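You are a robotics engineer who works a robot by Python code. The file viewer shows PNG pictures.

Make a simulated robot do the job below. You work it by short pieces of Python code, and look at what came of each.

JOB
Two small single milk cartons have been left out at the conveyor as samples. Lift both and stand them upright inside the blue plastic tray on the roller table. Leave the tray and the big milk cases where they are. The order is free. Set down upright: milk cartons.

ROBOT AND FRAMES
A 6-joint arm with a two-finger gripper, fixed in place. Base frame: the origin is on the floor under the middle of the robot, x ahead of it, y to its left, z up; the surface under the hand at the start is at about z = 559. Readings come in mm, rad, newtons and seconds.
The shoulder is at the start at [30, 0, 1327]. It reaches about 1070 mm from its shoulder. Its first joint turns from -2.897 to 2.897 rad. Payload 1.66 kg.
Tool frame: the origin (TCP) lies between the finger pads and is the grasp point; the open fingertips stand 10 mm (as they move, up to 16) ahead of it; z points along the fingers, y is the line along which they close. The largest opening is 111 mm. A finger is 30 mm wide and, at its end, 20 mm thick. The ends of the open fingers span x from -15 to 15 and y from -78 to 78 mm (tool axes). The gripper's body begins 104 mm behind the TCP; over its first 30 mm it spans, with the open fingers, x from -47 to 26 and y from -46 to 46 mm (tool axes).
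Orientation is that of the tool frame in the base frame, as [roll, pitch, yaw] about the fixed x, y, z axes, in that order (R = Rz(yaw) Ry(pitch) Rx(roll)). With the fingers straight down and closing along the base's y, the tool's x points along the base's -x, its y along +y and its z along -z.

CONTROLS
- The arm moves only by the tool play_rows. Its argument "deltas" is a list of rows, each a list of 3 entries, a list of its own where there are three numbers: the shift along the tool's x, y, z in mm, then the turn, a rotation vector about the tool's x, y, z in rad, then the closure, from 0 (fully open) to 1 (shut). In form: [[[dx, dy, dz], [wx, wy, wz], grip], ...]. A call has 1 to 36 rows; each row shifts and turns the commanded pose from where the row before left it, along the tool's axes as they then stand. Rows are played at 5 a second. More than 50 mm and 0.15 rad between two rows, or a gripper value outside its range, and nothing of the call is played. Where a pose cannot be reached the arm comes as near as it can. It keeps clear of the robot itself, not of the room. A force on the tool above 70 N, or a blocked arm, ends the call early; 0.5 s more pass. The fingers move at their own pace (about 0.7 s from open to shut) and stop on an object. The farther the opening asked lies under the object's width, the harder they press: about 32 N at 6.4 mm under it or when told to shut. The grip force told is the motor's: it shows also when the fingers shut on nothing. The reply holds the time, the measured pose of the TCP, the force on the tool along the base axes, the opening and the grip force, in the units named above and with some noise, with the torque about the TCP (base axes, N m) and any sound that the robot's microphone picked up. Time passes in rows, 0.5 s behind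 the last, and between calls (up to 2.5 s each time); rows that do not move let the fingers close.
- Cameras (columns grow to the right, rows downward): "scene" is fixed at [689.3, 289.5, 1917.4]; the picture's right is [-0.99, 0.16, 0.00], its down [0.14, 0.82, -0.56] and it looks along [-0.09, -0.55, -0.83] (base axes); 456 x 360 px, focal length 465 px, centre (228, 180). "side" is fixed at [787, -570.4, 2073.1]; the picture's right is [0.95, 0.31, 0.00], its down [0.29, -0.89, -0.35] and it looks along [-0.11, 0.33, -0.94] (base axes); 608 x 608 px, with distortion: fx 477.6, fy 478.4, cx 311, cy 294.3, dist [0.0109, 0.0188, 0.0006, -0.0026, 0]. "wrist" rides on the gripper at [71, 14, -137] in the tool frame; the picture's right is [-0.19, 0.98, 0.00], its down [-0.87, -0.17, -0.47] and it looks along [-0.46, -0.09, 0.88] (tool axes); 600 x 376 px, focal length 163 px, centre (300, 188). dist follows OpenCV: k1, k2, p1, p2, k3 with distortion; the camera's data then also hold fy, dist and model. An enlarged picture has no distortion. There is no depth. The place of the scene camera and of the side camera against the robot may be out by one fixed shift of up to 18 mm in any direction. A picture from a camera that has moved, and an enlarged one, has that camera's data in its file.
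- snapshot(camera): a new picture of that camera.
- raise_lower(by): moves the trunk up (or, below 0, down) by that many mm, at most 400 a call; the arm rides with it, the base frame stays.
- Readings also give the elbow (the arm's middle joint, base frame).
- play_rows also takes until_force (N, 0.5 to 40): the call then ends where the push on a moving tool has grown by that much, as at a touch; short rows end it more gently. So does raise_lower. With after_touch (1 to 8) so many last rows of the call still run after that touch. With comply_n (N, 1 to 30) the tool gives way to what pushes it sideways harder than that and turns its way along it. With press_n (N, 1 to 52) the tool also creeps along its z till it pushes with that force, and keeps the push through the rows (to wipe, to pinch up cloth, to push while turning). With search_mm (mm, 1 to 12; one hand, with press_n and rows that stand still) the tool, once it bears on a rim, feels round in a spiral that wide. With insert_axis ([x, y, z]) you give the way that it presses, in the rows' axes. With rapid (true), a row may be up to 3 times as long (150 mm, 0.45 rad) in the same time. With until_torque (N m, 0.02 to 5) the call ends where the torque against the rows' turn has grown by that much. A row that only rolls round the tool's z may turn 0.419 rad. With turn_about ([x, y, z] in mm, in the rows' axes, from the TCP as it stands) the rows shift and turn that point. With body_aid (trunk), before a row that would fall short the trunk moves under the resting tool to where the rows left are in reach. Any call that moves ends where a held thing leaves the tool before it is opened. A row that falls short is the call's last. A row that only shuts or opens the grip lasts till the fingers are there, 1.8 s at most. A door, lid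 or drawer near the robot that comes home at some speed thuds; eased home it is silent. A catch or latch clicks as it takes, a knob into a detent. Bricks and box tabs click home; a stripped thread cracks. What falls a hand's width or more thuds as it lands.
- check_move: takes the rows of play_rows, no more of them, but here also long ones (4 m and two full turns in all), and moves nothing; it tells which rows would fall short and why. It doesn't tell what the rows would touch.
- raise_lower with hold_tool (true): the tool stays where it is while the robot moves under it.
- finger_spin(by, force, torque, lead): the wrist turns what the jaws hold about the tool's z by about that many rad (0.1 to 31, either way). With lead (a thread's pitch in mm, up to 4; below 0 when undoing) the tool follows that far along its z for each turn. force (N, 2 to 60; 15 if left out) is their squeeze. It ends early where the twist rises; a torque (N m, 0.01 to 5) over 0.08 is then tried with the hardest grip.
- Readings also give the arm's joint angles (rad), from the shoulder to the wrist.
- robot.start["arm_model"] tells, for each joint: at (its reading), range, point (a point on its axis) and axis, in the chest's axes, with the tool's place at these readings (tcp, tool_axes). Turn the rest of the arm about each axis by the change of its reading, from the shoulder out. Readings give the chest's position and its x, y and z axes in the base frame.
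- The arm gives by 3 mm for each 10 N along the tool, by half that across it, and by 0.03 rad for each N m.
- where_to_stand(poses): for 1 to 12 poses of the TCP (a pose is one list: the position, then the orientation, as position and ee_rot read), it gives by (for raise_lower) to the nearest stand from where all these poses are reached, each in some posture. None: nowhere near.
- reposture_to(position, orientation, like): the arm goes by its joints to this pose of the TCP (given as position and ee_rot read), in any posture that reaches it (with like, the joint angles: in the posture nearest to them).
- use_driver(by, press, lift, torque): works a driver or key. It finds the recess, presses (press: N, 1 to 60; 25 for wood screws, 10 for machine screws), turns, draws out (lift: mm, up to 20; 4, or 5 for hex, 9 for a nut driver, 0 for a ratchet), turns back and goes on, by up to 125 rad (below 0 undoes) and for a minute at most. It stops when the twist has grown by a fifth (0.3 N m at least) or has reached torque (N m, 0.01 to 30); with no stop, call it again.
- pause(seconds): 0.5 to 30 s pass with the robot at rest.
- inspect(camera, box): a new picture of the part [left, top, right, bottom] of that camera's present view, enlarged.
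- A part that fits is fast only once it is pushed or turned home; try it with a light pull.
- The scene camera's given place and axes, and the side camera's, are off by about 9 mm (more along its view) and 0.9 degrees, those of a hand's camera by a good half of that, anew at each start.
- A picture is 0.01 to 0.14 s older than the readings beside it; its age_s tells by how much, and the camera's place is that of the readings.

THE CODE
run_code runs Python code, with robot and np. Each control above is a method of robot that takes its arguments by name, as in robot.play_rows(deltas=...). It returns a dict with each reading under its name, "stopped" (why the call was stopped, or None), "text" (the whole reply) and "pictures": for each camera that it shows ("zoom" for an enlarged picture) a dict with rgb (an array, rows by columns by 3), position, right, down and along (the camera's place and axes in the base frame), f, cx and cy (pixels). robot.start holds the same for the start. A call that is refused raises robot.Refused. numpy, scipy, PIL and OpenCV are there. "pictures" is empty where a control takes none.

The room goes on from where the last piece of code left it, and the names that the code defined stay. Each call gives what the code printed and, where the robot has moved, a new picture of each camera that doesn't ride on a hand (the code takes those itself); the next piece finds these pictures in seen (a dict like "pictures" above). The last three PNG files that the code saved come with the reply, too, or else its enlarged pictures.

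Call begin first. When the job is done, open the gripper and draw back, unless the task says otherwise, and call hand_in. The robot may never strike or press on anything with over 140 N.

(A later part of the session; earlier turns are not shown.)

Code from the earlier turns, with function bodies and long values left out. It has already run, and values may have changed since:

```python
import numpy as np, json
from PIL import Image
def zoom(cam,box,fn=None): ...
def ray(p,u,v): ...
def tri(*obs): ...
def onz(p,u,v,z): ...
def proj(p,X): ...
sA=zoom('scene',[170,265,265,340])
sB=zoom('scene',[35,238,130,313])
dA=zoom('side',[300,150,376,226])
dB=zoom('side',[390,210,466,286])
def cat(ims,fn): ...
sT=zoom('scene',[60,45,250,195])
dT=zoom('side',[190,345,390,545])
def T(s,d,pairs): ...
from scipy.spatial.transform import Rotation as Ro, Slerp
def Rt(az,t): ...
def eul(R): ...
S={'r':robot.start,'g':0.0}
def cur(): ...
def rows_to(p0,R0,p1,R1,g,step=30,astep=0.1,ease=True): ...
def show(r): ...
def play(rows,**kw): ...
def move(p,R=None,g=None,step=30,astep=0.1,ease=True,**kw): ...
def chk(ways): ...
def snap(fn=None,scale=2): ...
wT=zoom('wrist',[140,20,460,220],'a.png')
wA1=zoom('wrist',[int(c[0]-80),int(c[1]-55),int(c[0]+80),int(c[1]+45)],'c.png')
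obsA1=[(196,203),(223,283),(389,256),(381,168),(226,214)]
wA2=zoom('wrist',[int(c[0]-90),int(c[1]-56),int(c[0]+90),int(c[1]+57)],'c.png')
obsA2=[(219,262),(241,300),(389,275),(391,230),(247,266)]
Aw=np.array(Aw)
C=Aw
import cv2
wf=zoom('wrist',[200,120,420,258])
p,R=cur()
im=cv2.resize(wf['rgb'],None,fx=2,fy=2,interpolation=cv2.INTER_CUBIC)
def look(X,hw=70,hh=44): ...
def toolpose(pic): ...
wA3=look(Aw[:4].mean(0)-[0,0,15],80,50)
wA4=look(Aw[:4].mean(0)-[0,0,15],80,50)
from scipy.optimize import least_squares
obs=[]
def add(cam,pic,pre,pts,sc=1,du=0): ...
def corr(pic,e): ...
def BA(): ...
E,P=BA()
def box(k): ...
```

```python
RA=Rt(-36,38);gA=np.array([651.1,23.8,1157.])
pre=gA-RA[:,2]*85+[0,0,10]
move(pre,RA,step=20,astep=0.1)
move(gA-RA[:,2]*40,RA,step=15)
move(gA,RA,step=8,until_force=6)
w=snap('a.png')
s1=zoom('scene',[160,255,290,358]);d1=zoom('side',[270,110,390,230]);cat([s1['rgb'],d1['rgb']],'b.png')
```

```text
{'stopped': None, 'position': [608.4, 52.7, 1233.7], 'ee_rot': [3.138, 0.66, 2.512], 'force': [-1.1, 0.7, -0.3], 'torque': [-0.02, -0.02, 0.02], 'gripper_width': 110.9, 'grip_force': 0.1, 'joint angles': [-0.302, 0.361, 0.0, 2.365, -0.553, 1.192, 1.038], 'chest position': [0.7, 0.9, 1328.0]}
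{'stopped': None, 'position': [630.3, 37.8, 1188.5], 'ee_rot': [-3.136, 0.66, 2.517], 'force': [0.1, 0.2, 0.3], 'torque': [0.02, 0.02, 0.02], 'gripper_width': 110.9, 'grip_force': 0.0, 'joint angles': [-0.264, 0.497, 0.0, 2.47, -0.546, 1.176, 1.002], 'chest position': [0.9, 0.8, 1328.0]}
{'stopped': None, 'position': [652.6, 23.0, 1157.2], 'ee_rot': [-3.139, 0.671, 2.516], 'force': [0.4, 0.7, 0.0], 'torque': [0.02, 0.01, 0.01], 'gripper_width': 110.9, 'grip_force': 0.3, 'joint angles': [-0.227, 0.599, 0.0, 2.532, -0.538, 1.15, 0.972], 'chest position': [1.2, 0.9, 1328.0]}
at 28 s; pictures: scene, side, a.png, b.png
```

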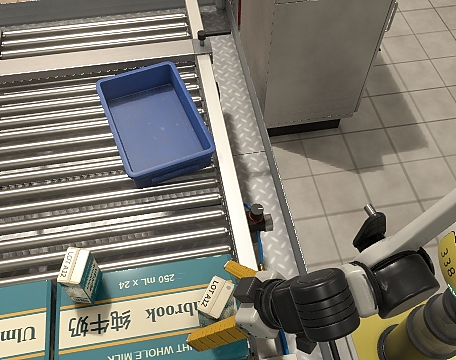

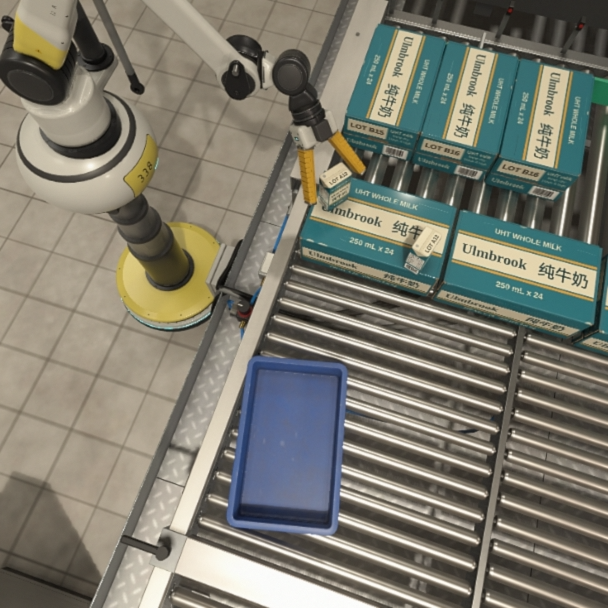

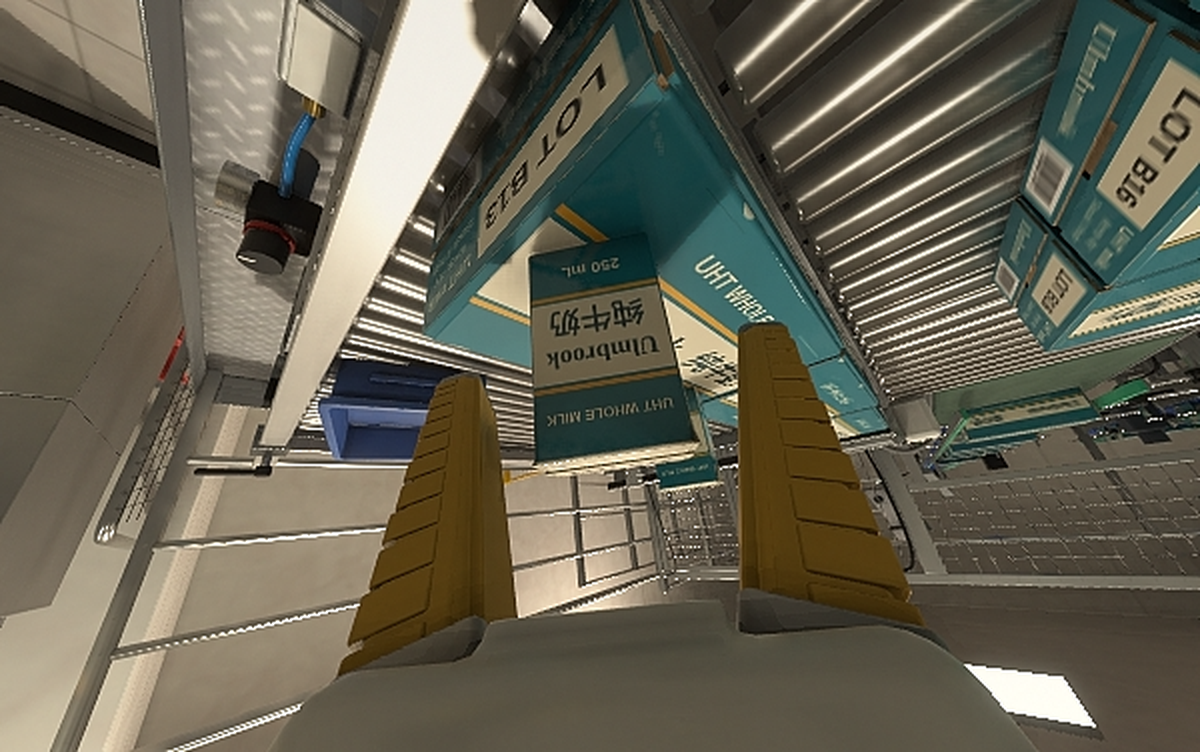

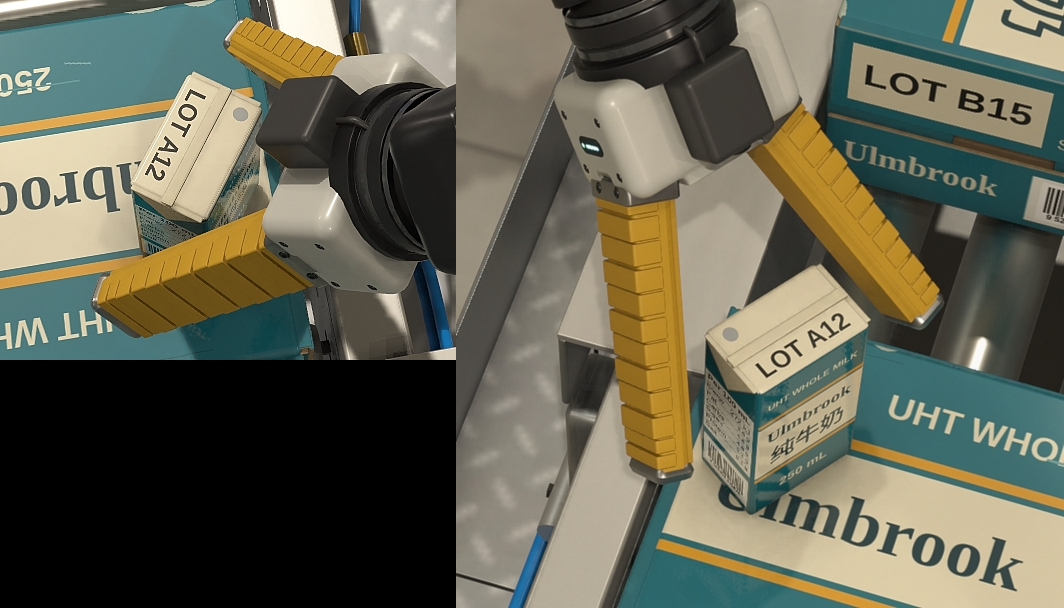

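```python
move(gA-RA[:,2]*60+[0,0,50],RA,step=15)
RA=Rt(54,35);gA=np.array([651.1,23.8,1160.])+3*np.array([np.cos(np.radians(54)),np.sin(np.radians(54)),0])
pre=gA-RA[:,2]*70+[0,0,35]
chk([(pre,RA),(gA,RA),((650,0,1260),RA),((690,-300,1250),Rt(-20,35)),((733,-570,1150),Rt(-39,35)),((733,-570,1030),Rt(-39,35))])
move(pre,RA,g=0.25,step=20,astep=0.1)
move(gA-RA[:,2]*55,RA,step=15)
w=snap('a.png')
wc=corr(w,E['w']);print([(proj(wc,P['A%d'%i])*2).round() for i in range(4)])
```

```text
{'stopped': None, 'position': [620.4, 45.3, 1255.4], 'ee_rot': [3.136, 0.654, 2.51], 'force': [0.3, -0.1, 0.0], 'torque': [0.02, -0.01, 0.02], 'gripper_width': 110.9, 'grip_force': 0.1, 'joint angles': [-0.281, 0.344, 0.0, 2.29, -0.541, 1.183, 1.018], 'chest position': [0.7, 0.9, 1328.0]}
every row is in reach
{'stopped': None, 'position': [628.5, -5.4, 1251.4], 'ee_rot': [-3.135, 0.614, -2.196], 'force': [0.0, -1.0, -0.6], 'torque': [-0.01, -0.01, 0.0], 'gripper_width': 83.2, 'grip_force': 0.9, 'joint angles': [0.232, 0.428, 0.0, 2.232, 0.576, 1.34, -1.243], 'chest position': [0.7, 1.0, 1328.0]}
{'stopped': None, 'position': [635.5, -0.2, 1205.1], 'ee_rot': [3.139, 0.612, -2.204], 'force': [-0.3, 0.6, -1.3], 'torque': [0.01, -0.01, 0.0], 'gripper_width': 83.2, 'grip_force': 0.9, 'joint angles': [0.218, 0.524, 0.0, 2.349, 0.572, 1.34, -1.225], 'chest position': [0.9, 1.0, 1328.0]}
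[array([648., 350.]), array([572., 362.]), array([594., 410.]), array([650., 400.])]
at 36 s; pictures: scene, side, a.png
```

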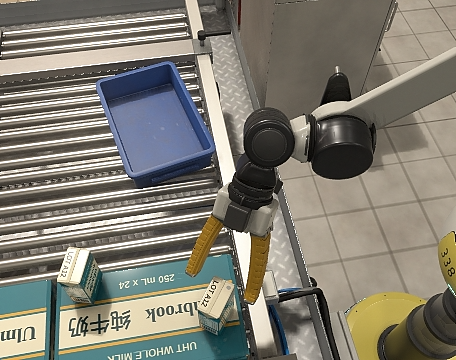

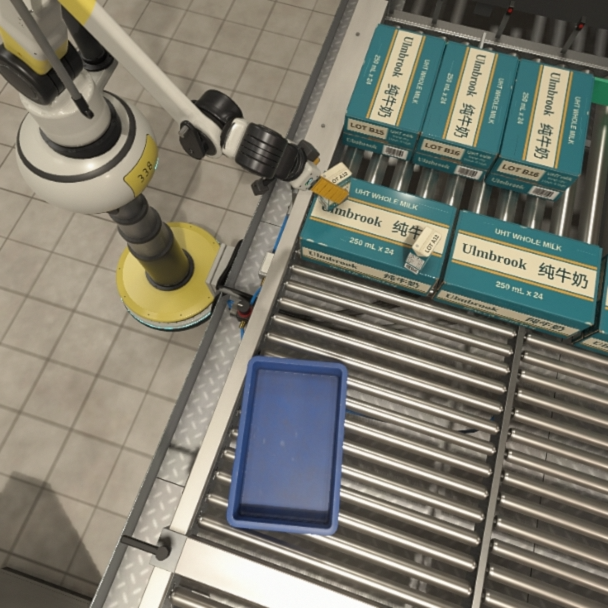

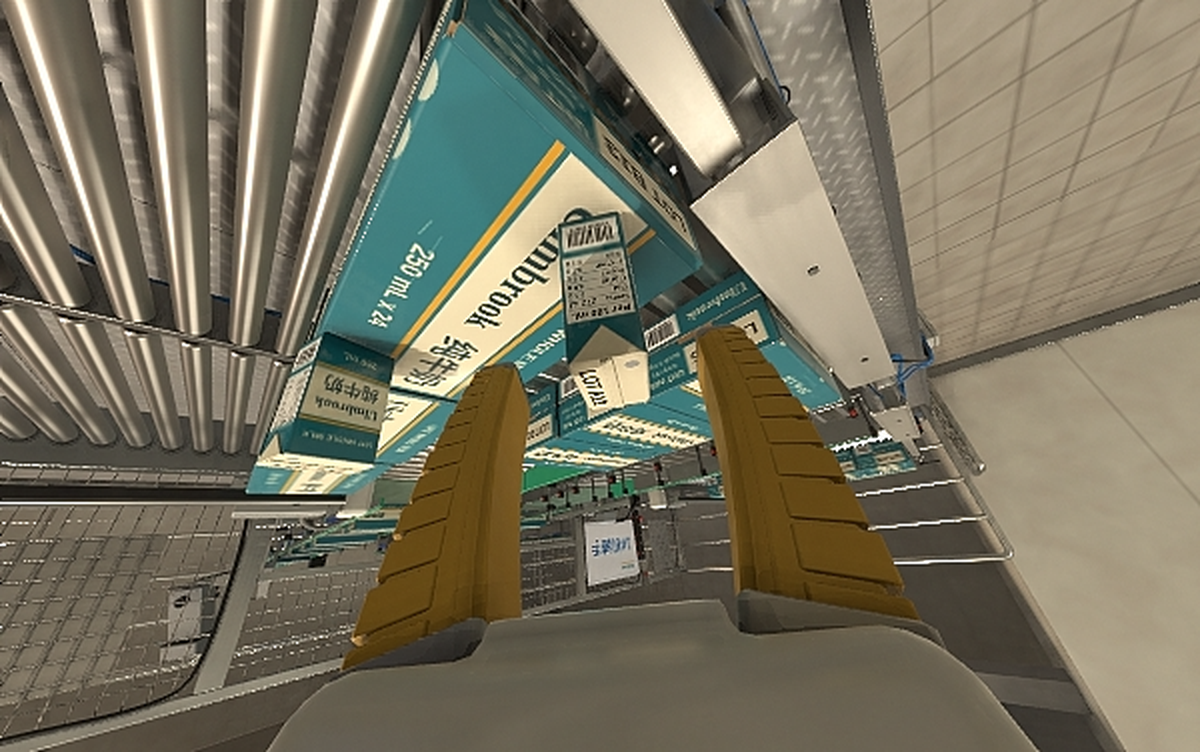

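```python
def grip(width,n=3):
    g=float(np.clip(1-width/111.,0,1));return play([[[0,0,0],[0,0,0],g]]*n)
grip(64)
s1=zoom('scene',[160,190,320,316]);Image.fromarray(s1['rgb']).resize((912,720),Image.LANCZOS).save('a.png')
move(gA,RA,step=8,until_force=5)
w=snap('b.png')
s1=zoom('scene',[160,230,320,356]);Image.fromarray(s1['rgb']).resize((912,720),Image.LANCZOS).save('c.png')
```

```text
{'stopped': None, 'position': [635.7, -0.4, 1205.1], 'ee_rot': [3.139, 0.612, -2.204], 'force': [0.2, 0.3, -0.5], 'torque': [0.0, -0.04, 0.0], 'gripper_width': 65.0, 'grip_force': 0.9, 'joint angles': [0.218, 0.524, 0.0, 2.347, 0.572, 1.34, -1.225], 'chest position': [0.9, 0.9, 1328.0]}
{'stopped': None, 'position': [651.6, 27.2, 1160.6], 'ee_rot': [-3.141, 0.609, -2.2], 'force': [0.3, -0.5, -0.2], 'torque': [-0.03, -0.03, -0.01], 'gripper_width': 65.0, 'grip_force': 1.7, 'joint angles': [0.164, 0.635, 0.0, 2.44, 0.559, 1.312, -1.182], 'chest position': [1.1, 0.9, 1328.0]}
at 40 s; pictures: scene, side, a.png, b.png, c.png
```

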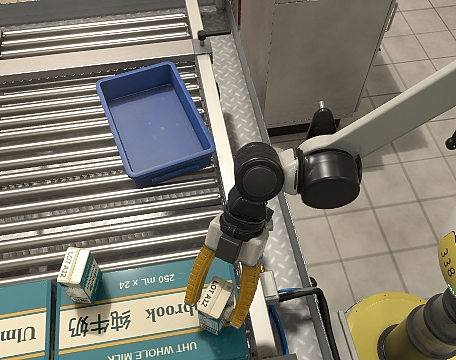

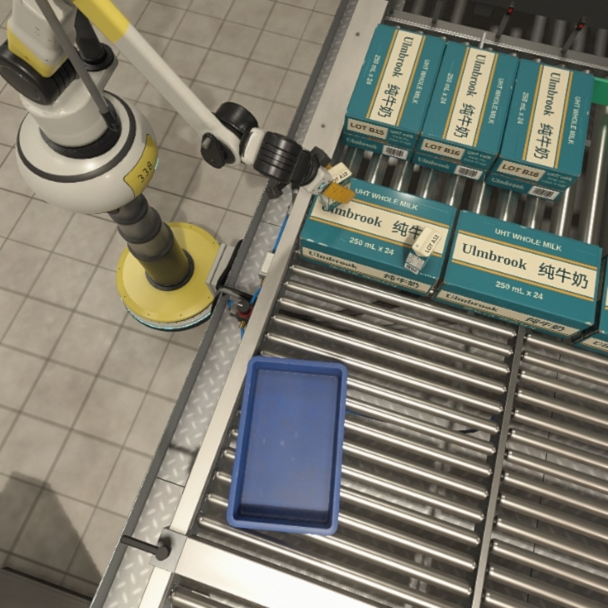

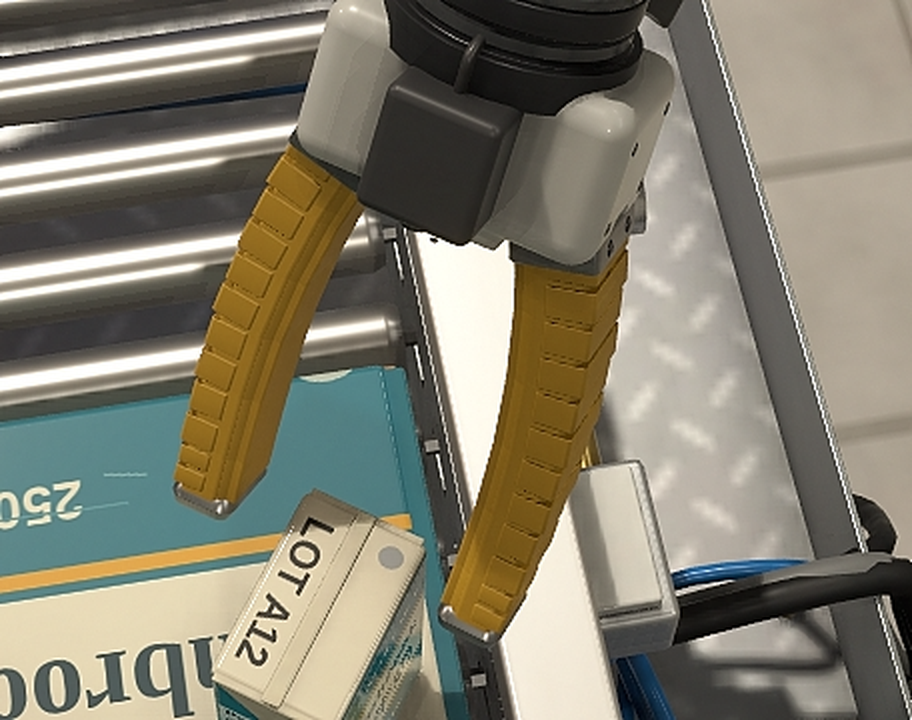

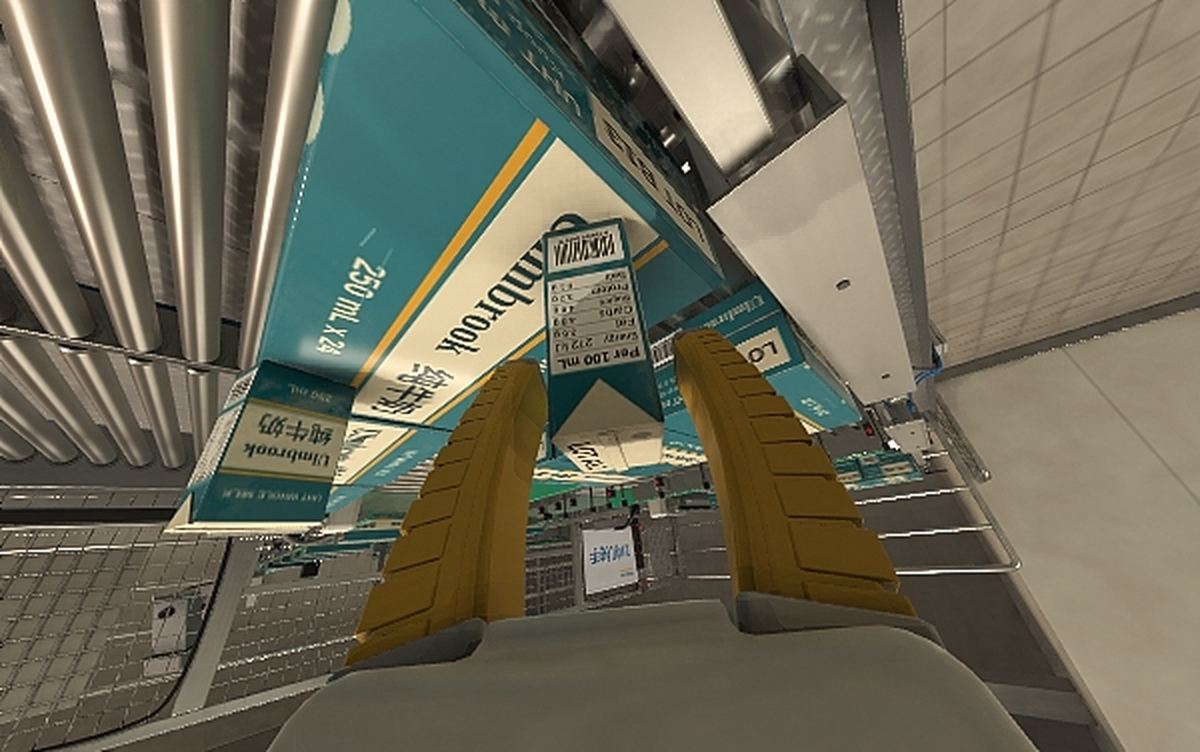

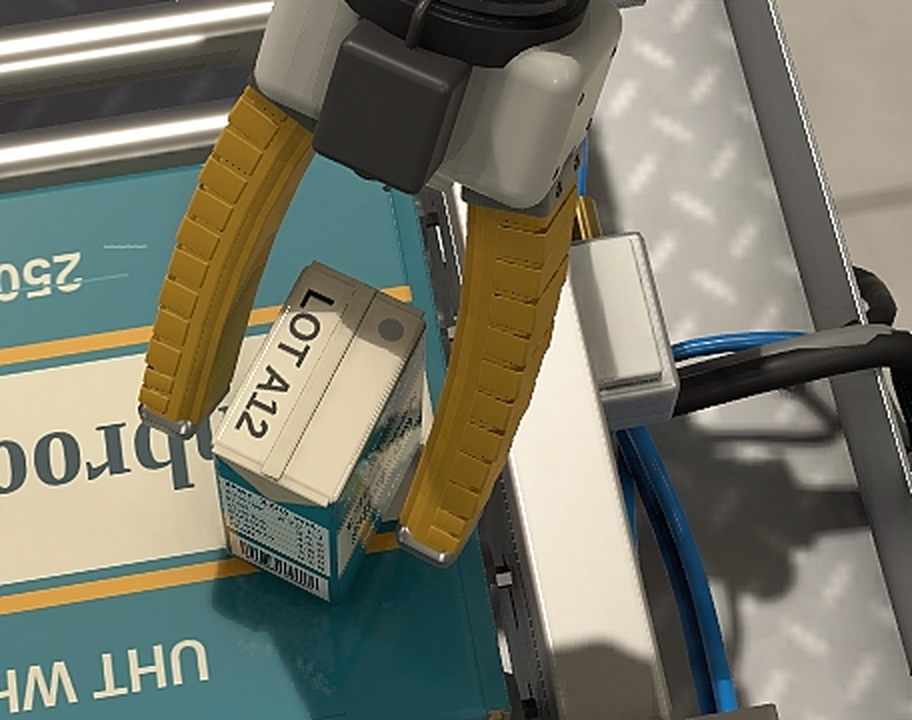

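```python
a54=np.array([np.cos(np.radians(54)),np.sin(np.radians(54)),0])
gA=np.array([651.1,23.8,1163.])-6*a54
move(gA,RA,step=5)
grip(48,2);grip(40,2);grip(33,3)
w=snap('b.png')
s1=zoom('scene',[160,230,320,356]);Image.fromarray(s1['rgb']).resize((912,720),Image.LANCZOS).save('c.png')
```

```text
{'stopped': None, 'position': [648.4, 19.4, 1160.9], 'ee_rot': [-3.141, 0.609, -2.2], 'force': [0.1, -0.5, -0.1], 'torque': [0.01, 0.03, 0.02], 'gripper_width': 65.0, 'grip_force': 1.5, 'joint angles': [0.18, 0.627, 0.0, 2.438, 0.562, 1.321, -1.196], 'chest position': [0.8, 0.9, 1328.0]}
{'stopped': None, 'position': [648.6, 19.5, 1160.8], 'ee_rot': [-3.141, 0.609, -2.2], 'force': [-0.2, 0.0, 0.4], 'torque': [0.0, 0.0, 0.0], 'gripper_width': 48.2, 'grip_force': 1.4, 'joint angles': [0.178, 0.627, 0.0, 2.438, 0.56, 1.321, -1.196], 'chest position': [0.9, 0.9, 1328.0]}
{'stopped': None, 'position': [648.5, 19.5, 1160.8], 'ee_rot': [-3.141, 0.609, -2.2], 'force': [0.3, -0.2, -0.5], 'torque': [-0.01, 0.0, -0.01], 'gripper_width': 40.7, 'grip_force': 1.6, 'joint angles': [0.178, 0.627, 0.0, 2.438, 0.56, 1.321, -1.196], 'chest position': [0.9, 0.9, 1328.0]}
{'stopped': None, 'position': [647.4, 18.5, 1162.3], 'ee_rot': [-3.141, 0.609, -2.2], 'force': [0.1, 0.2, 1.0], 'torque': [0.01, 0.0, -0.02], 'gripper_width': 37.2, 'grip_force': 18.1, 'joint angles': [0.18, 0.625, 0.0, 2.436, 0.56, 1.321, -1.196], 'chest position': [0.8, 0.9, 1328.0]}
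at 44 s; pictures: scene, side, b.png, c.png
```

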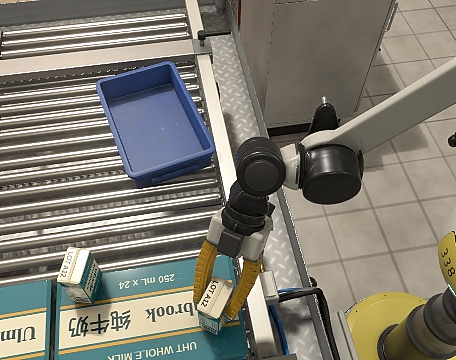

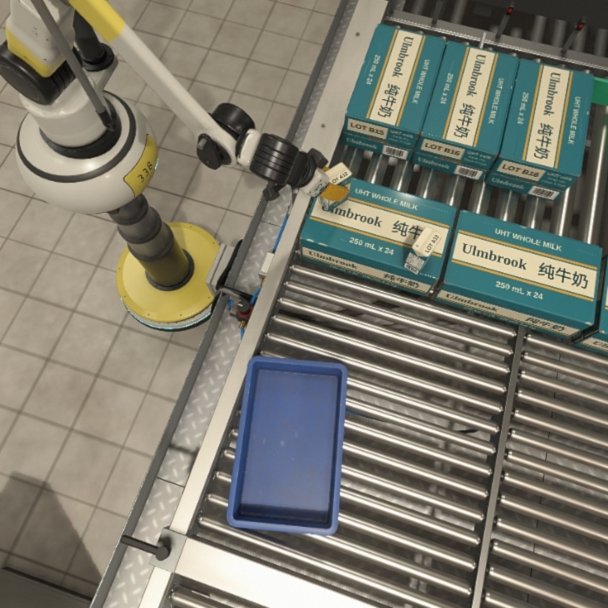

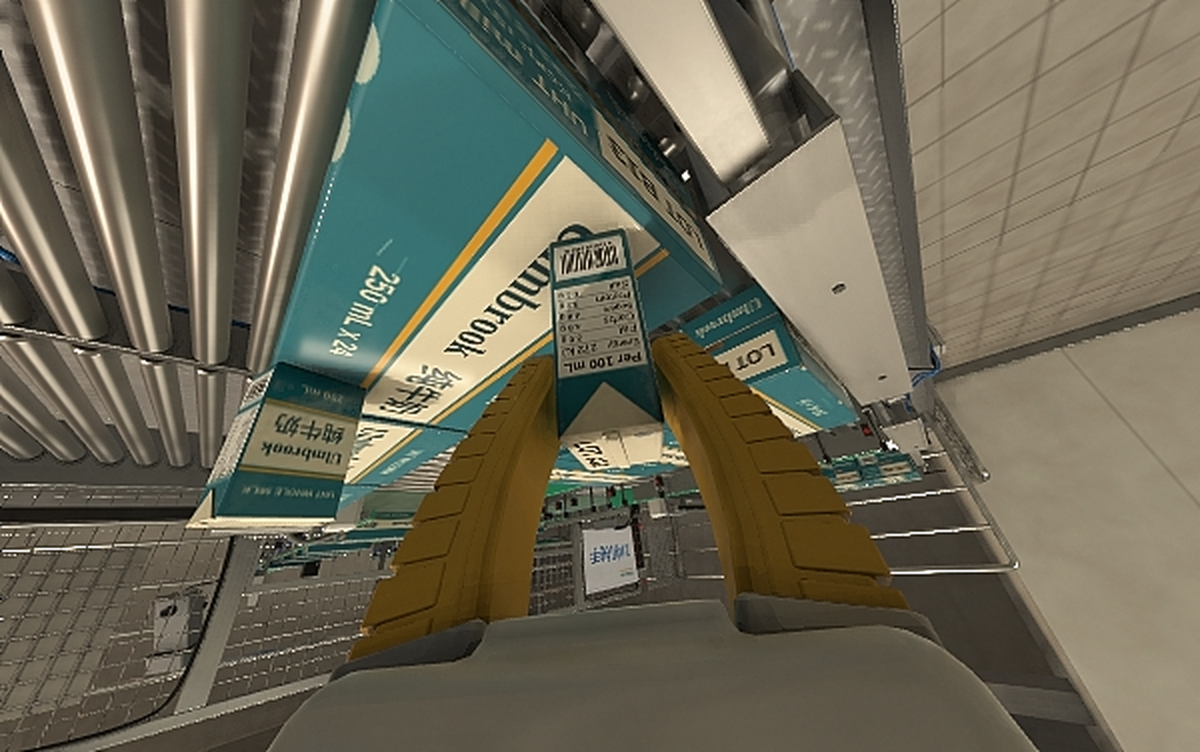

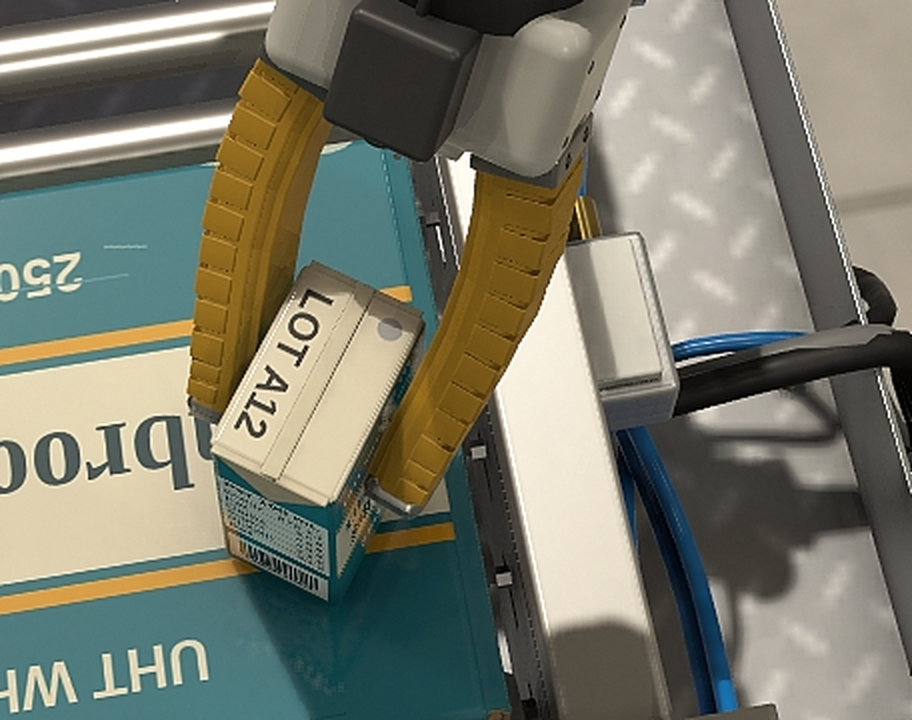

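```python
pgA,_=cur()
z0=zoom('wrist',[220,100,390,250])
move(pgA+[0,0,20],RA,step=6)
r=robot.pause(seconds=1);S['r']=r;show(r)
z1=zoom('wrist',[220,100,390,250]);cat([z0['rgb'],z1['rgb']],'a.png')
```

```text
{'stopped': None, 'position': [648.1, 18.4, 1183.0], 'ee_rot': [3.141, 0.606, -2.198], 'force': [-0.2, 0.0, -1.7], 'torque': [0.01, 0.04, 0.01], 'gripper_width': 36.4, 'grip_force': 16.5, 'joint angles': [0.178, 0.585, 0.0, 2.386, 0.56, 1.321, -1.196], 'chest position': [1.1, 0.9, 1328.0]}
{'stopped': None, 'position': [648.2, 18.5, 1182.8], 'ee_rot': [3.141, 0.606, -2.198], 'force': [-0.6, 0.6, -2.4], 'torque': [-0.02, 0.01, 0.0], 'gripper_width': 36.4, 'grip_force': 17.3, 'joint angles': [0.178, 0.585, 0.0, 2.388, 0.56, 1.321, -1.196], 'chest position': [1.1, 0.9, 1328.0]}
at 47 s; pictures: scene, side, a.png
```

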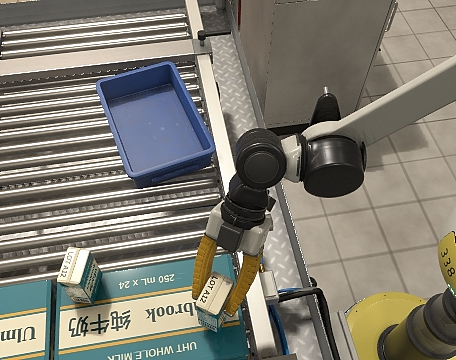

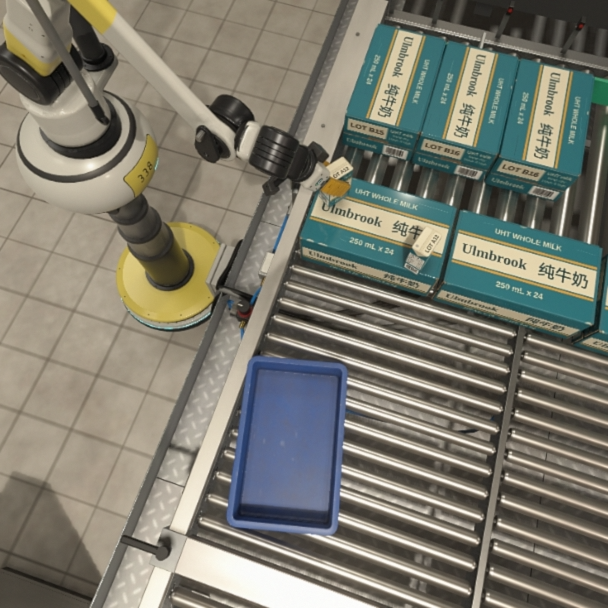

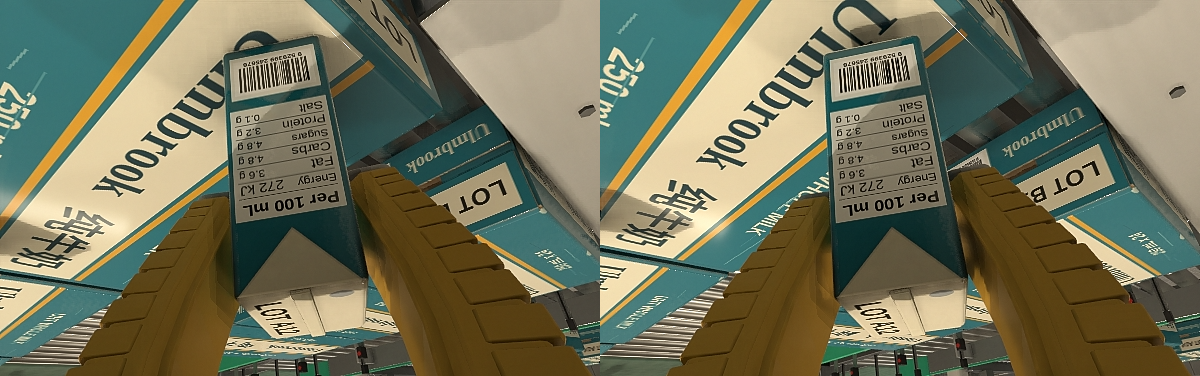

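```python
move((648,18,1245),RA,step=15)
move((680,-300,1235),Rt(-15,35),step=22,astep=0.08)
RP=Rt(-39,35);pP=np.array([727,-568,1135.])
move(pP,RP,step=22,astep=0.08)
w=snap('a.png')
s1=zoom('scene',[60,20,260,200]);d1=zoom('side',[190,345,390,545]);cat([s1['rgb'],d1['rgb']],'b.png')
```

```text
{'stopped': None, 'position': [647.5, 18.0, 1243.5], 'ee_rot': [3.136, 0.613, -2.199], 'force': [0.0, 0.4, -2.7], 'torque': [-0.06, 0.03, 0.0], 'gripper_width': 36.4, 'grip_force': 16.6, 'joint angles': [0.183, 0.475, 0.0, 2.232, 0.567, 1.325, -1.199], 'chest position': [1.0, 0.9, 1328.0]}
{'stopped': None, 'position': [680.8, -300.4, 1237.6], 'ee_rot': [-3.14, 0.613, 2.877], 'force': [0.2, 0.7, -2.9], 'torque': [0.0, 0.04, 0.06], 'gripper_width': 36.4, 'grip_force': 17.4, 'joint angles': [0.475, 0.553, 0.0, 2.204, 0.145, 0.974, -0.255], 'chest position': [1.3, 0.8, 1328.0]}
{'stopped': None, 'position': [727.3, -567.8, 1134.8], 'ee_rot': [3.137, 0.61, 2.462], 'force': [0.0, 0.1, -2.2], 'torque': [-0.01, 0.02, 0.0], 'gripper_width': 36.4, 'grip_force': 16.5, 'joint angles': [0.686, 1.147, 0.0, 1.995, 0.009, 0.96, -0.009], 'chest position': [1.1, 0.5, 1328.0]}
at 57 s; pictures: scene, side, a.png, b.png
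```

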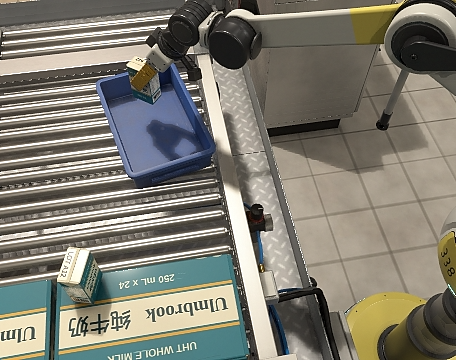

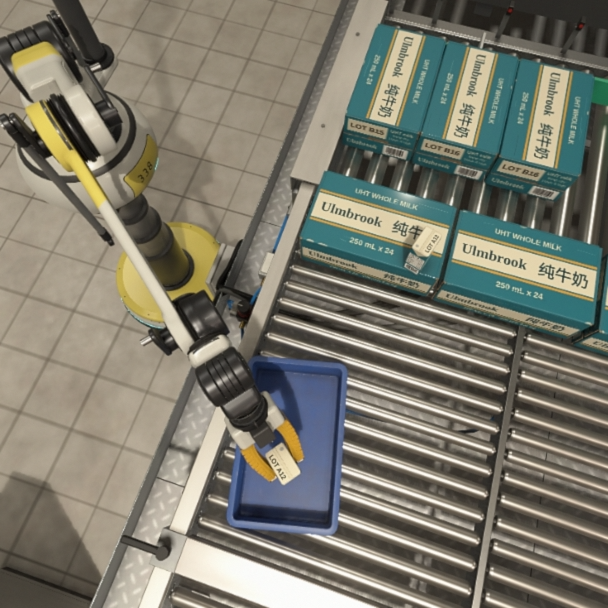

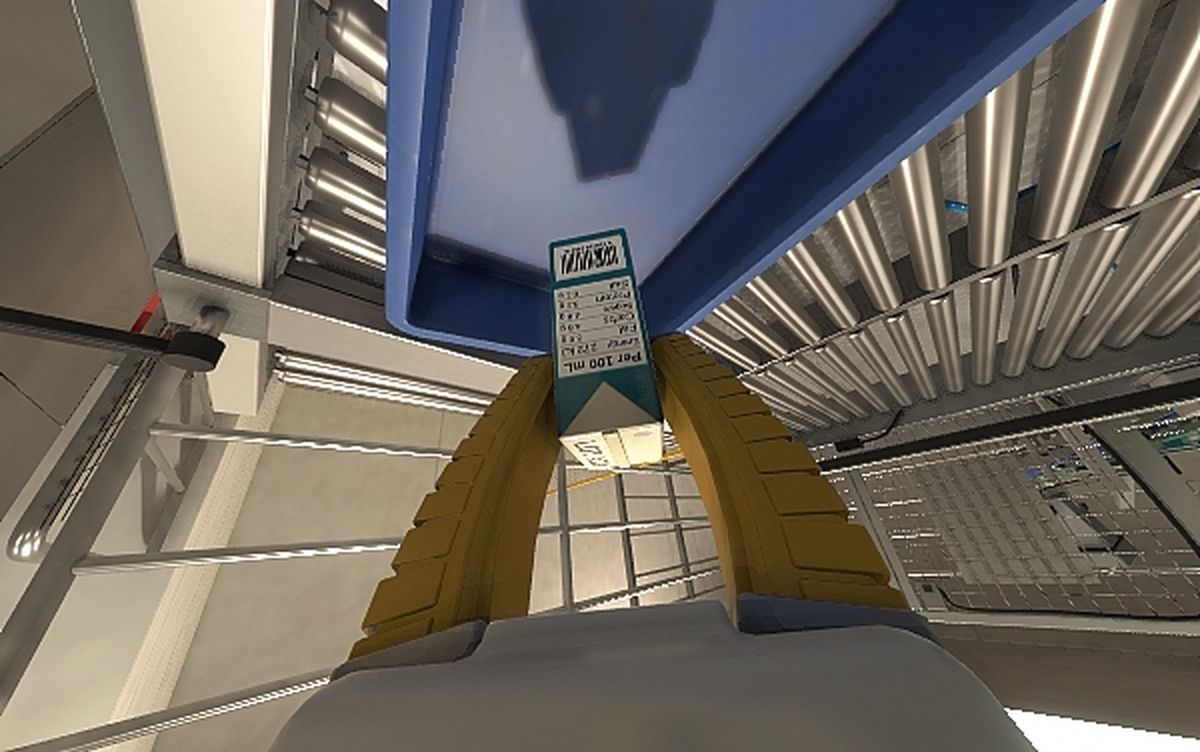

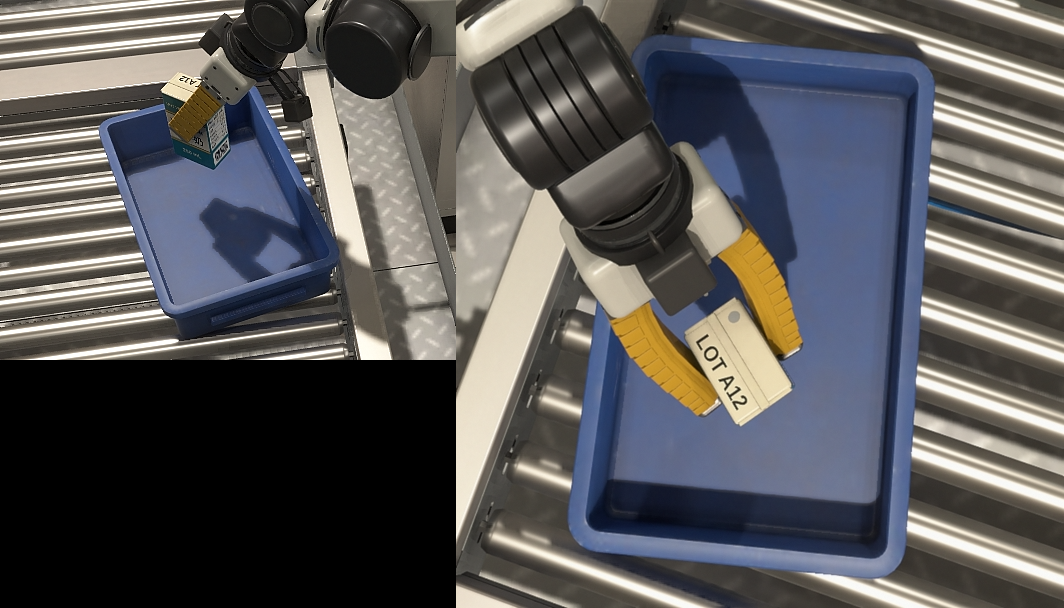

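```python
chk([((729,-570,1065),RP),((729,-570,1025),RP)])
move((729,-570,1068),RP,step=10,until_force=6)
r=move((729,-570,1025),RP,step=2,ease=False,until_force=2.5)
print(r['text'])
r=robot.pause(seconds=1);S['r']=r;show(r)
z1=zoom('wrist',[220,100,390,250]);cat([z0['rgb'],z1['rgb']],'a.png')
s1=zoom('scene',[90,55,220,158]);Image.fromarray(s1['rgb']).resize((912,720),Image.LANCZOS).save('c.png')
```

```text
every row is in reach
{'stopped': None, 'position': [730.6, -569.9, 1066.6], 'ee_rot': [-3.136, 0.614, 2.466], 'force': [-0.2, -0.4, -2.4], 'torque': [0.02, 0.02, 0.01], 'gripper_width': 36.4, 'grip_force': 16.8, 'joint angles': [0.682, 1.264, 0.0, 2.08, -0.002, 0.956, -0.005], 'chest position': [1.1, 0.7, 1328.0]}
{'stopped': "stopped in row 11: the force on the tool changed by as much as was asked; the commanded pose now lies on the row's line, as far along as the tool got", 'position': [728.7, -570.2, 1049.4], 'ee_rot': [-3.136, 0.614, 2.466], 'force': [-0.2, 0.2, -2.0], 'torque': [-0.03, 0.04, -0.01], 'gripper_width': 36.4, 'grip_force': 16.9, 'joint angles': [0.684, 1.295, 0.0, 2.105, 0.0, 0.956, -0.007], 'chest position': [1.1, 0.8, 1328.0]}
  >> stopped in row 11: the force on the tool changed by as much as was asked; the commanded pose now lies on the row's line, as far along as the tool got
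clock: 62.7
position: [728.7, -570.2, 1049.4]
ee_rot: [-3.136, 0.614, 2.466]
force: [-0.2, 0.2, -2.0]
torque: [-0.03, 0.04, -0.01]
gripper_width: 36.4
grip_force: 16.9
joint angles: [0.684, 1.295, 0.0, 2.105, 0.0, 0.956, -0.007]
elbow: [308.1, -227.9, 1429.5]
joints allow a turn about the tool's z of: [2.967, -2.967]
trunk travel left (down, up): [-325.0, 265.0]
chest position: [1.1, 0.8, 1328.0]
chest axes: [[1.0, 0.0, -0.0001], [0.0, 1.0, 0.0001], [0.0001, -0.0001, 1.0]]
stopped in row 11: the force on the tool changed by as much as was asked; the commanded pose now lies on the row's line, as far along as the tool got
{'stopped': None, 'position': [728.8, -570.2, 1049.4], 'ee_rot': [-3.136, 0.614, 2.466], 'force': [0.0, 0.8, -3.4], 'torque': [0.03, 0.0, 0.01], 'gripper_width': 36.4, 'grip_force': 16.7, 'joint angles': [0.684, 1.295, 0.0, 2.103, 0.0, 0.956, -0.007], 'chest position': [1.1, 0.7, 1328.0]}
at 64 s; pictures: scene, side, a.png, c.png
```

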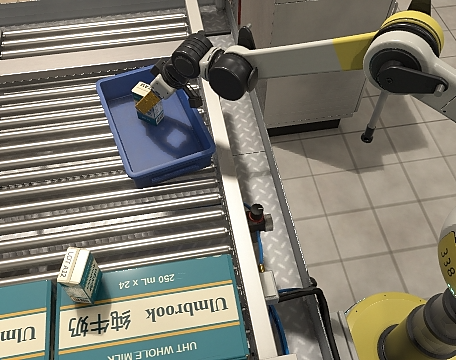

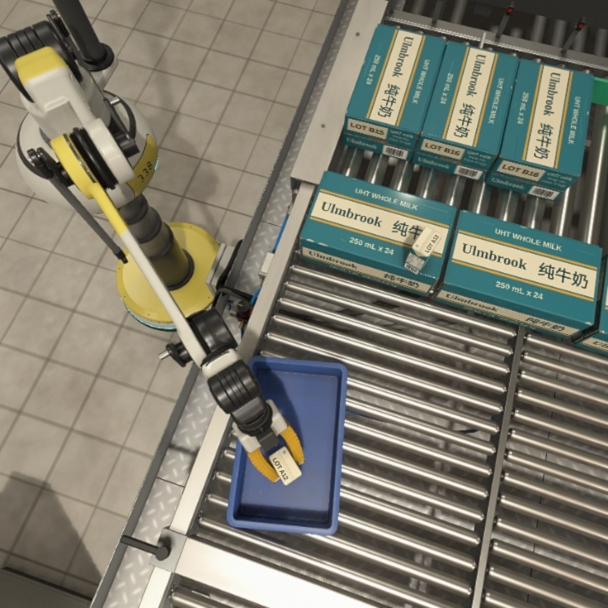

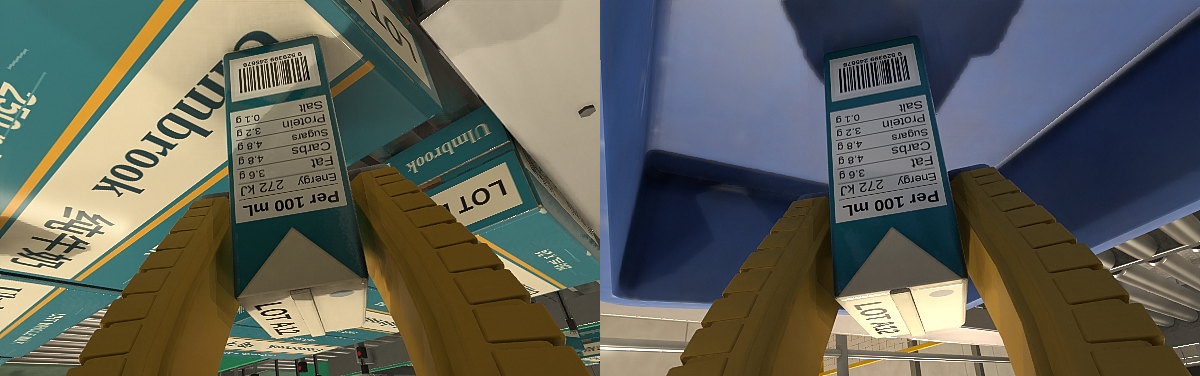

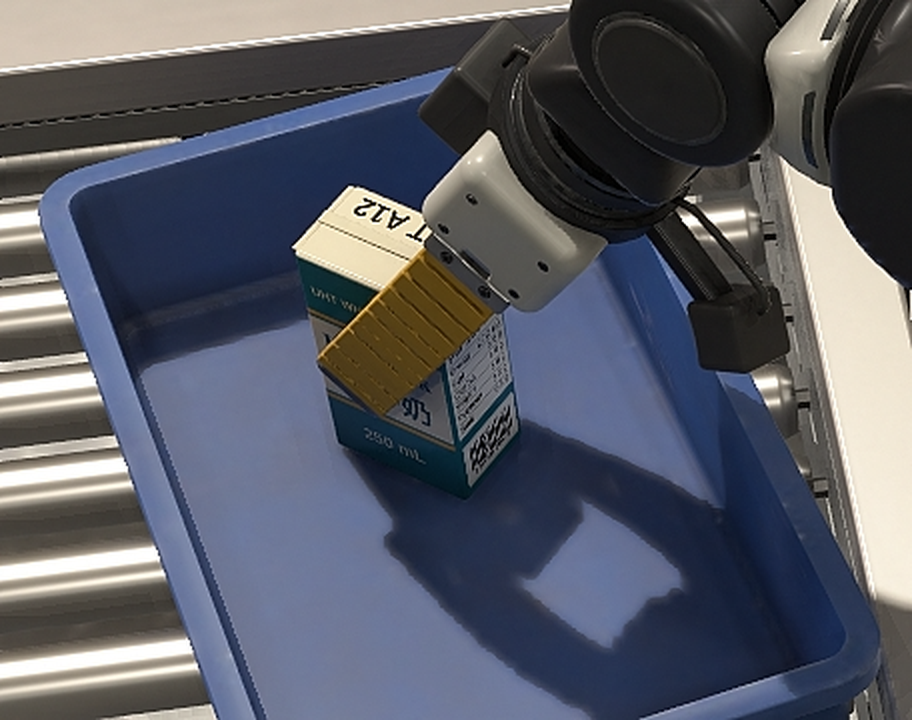

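```python
def step_down(n,d=1.5,thr=0.5):
    for i in range(n):
        p,R=cur()
        r=robot.play_rows(deltas=[[(R.T@[0,0,-d]).tolist(),[0,0,0],S['g']]]+[[[0,0,0],[0,0,0],S['g']]]*4);S['r']=r
        print(r['position'],r['force'],r['torque'],r['stopped'])
        if r['force'][2]>thr: break
step_down(10)
z1=zoom('wrist',[220,100,390,250]);cat([z0['rgb'],z1['rgb']],'a.png')
s1=zoom('scene',[90,55,220,158]);Image.fromarray(s1['rgb']).resize((912,720),Image.LANCZOS).save('c.png')
```

```text
[728.6, -569.9, 1048.4] [0.5, -1.8, 2.2] [-0.01, 0.08, 0.07] None
at 65 s; pictures: scene, side, a.png, c.png
```

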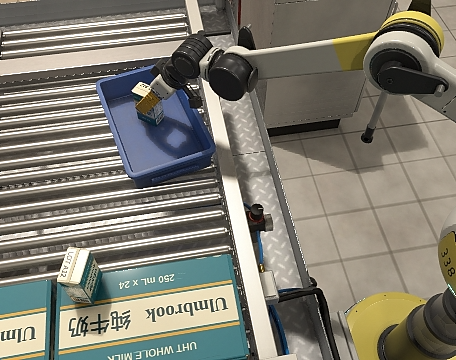

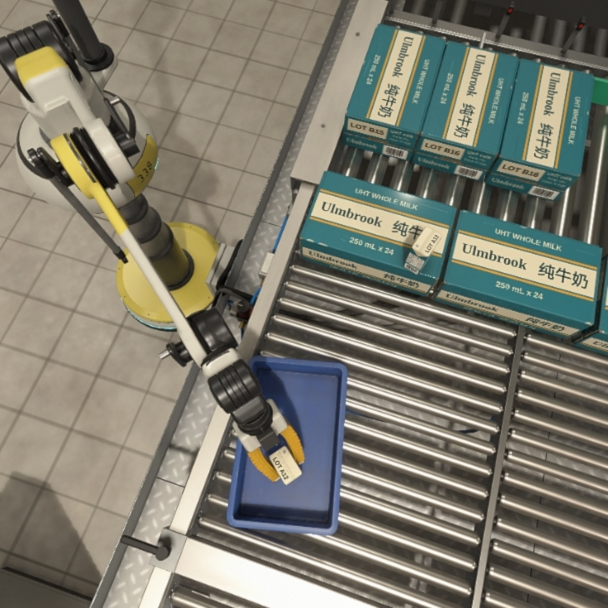

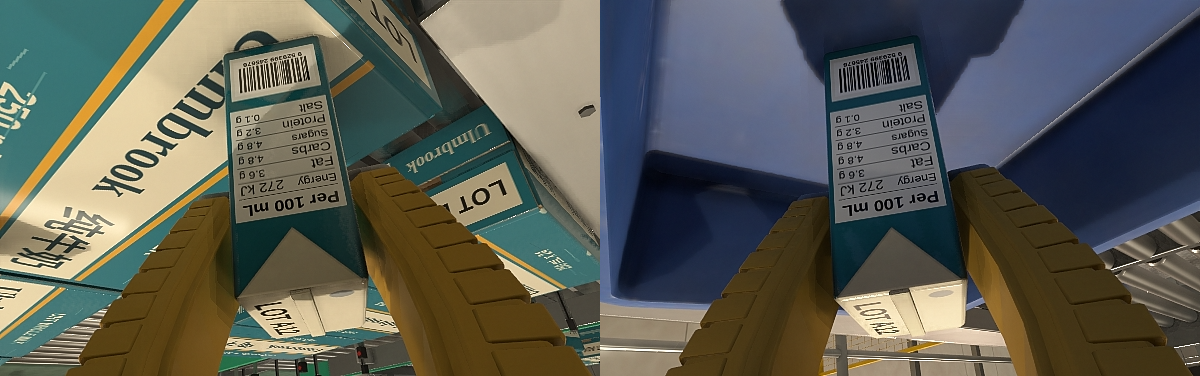

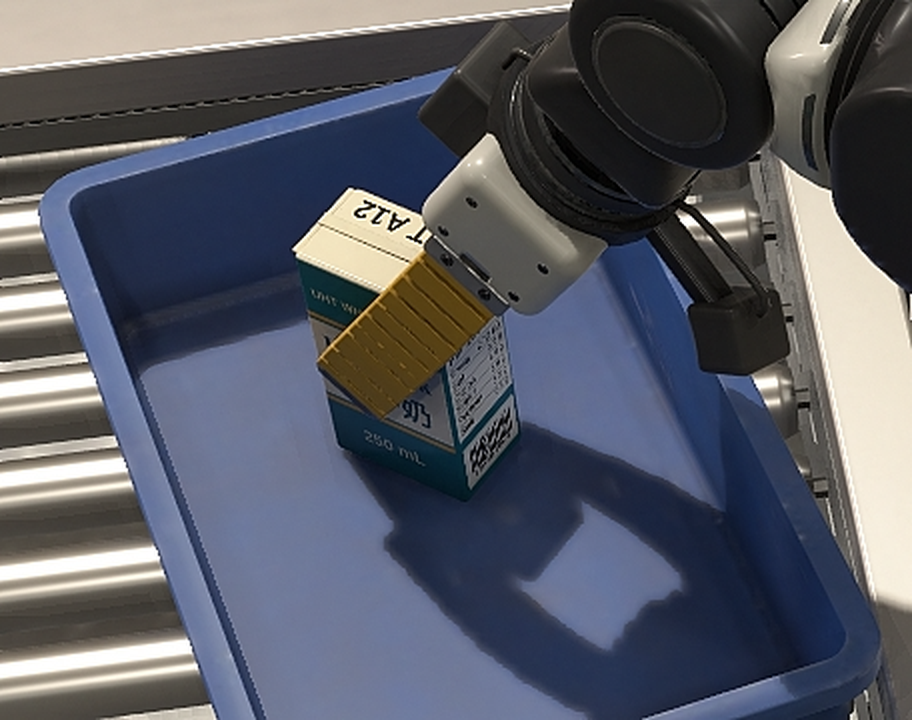

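```python
grip(42,2);grip(56,2);grip(75,2)
p,R=cur()
move(p-R[:,2]*70+[0,0,15],RP,step=10)
p,R=cur()
move(p+[-10,20,90],RP,step=20)
s1=zoom('scene',[90,55,220,158]);Image.fromarray(s1['rgb']).resize((912,720),Image.LANCZOS).save('c.png')
RB=Rt(-17,35);aB=np.array([np.cos(np.radians(-17)),np.sin(np.radians(-17)),0])
cB=np.array([878.8,-69.7,1190.])
gB=cB+[0,0,-27]-5*aB
chk([((760,-200,1270),Rt(-17,25)),((830,-55,1255),Rt(-17,25)),(gB-RB[:,2]*70,RB),(gB,RB),(gB+[0,0,40],RB),((800,-250,1220),RB)])
```

```text
{'stopped': None, 'position': [728.8, -569.9, 1048.6], 'ee_rot': [-3.136, 0.614, 2.466], 'force': [0.3, 0.4, -0.2], 'torque': [0.03, -0.04, 0.02], 'gripper_width': 42.3, 'grip_force': 1.6, 'joint angles': [0.684, 1.297, 0.0, 2.105, 0.0, 0.956, -0.005], 'chest position': [0.9, 0.9, 1328.0]}
{'stopped': None, 'position': [728.8, -569.9, 1048.6], 'ee_rot': [-3.136, 0.614, 2.466], 'force': [0.4, 0.9, -0.7], 'torque': [-0.03, 0.02, 0.04], 'gripper_width': 55.9, 'grip_force': 0.9, 'joint angles': [0.684, 1.297, 0.0, 2.105, 0.0, 0.956, -0.005], 'chest position': [0.9, 0.9, 1328.0]}
{'stopped': None, 'position': [728.8, -569.9, 1048.6], 'ee_rot': [-3.136, 0.614, 2.466], 'force': [-0.5, 0.1, 0.8], 'torque': [0.0, -0.03, -0.02], 'gripper_width': 75.6, 'grip_force': 1.1, 'joint angles': [0.684, 1.297, 0.0, 2.105, 0.0, 0.956, -0.005], 'chest position': [0.9, 0.9, 1328.0]}
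{'stopped': None, 'position': [698.2, -545.4, 1120.1], 'ee_rot': [3.136, 0.61, 2.46], 'force': [0.1, 0.1, 0.0], 'torque': [0.02, -0.04, 0.02], 'gripper_width': 75.6, 'grip_force': 0.7, 'joint angles': [0.686, 1.061, 0.0, 2.135, 0.009, 0.96, -0.01], 'chest position': [0.9, 0.8, 1328.0]}
{'stopped': None, 'position': [689.3, -524.8, 1210.4], 'ee_rot': [3.138, 0.61, 2.452], 'force': [0.2, -0.5, 0.6], 'torque': [-0.03, 0.02, 0.0], 'gripper_width': 75.6, 'grip_force': 1.2, 'joint angles': [0.67, 0.878, 0.0, 2.023, -0.009, 0.962, 0.019], 'chest position': [0.9, 0.9, 1328.0]}
every row is in reach
at 73 s; pictures: scene, side, c.png
```

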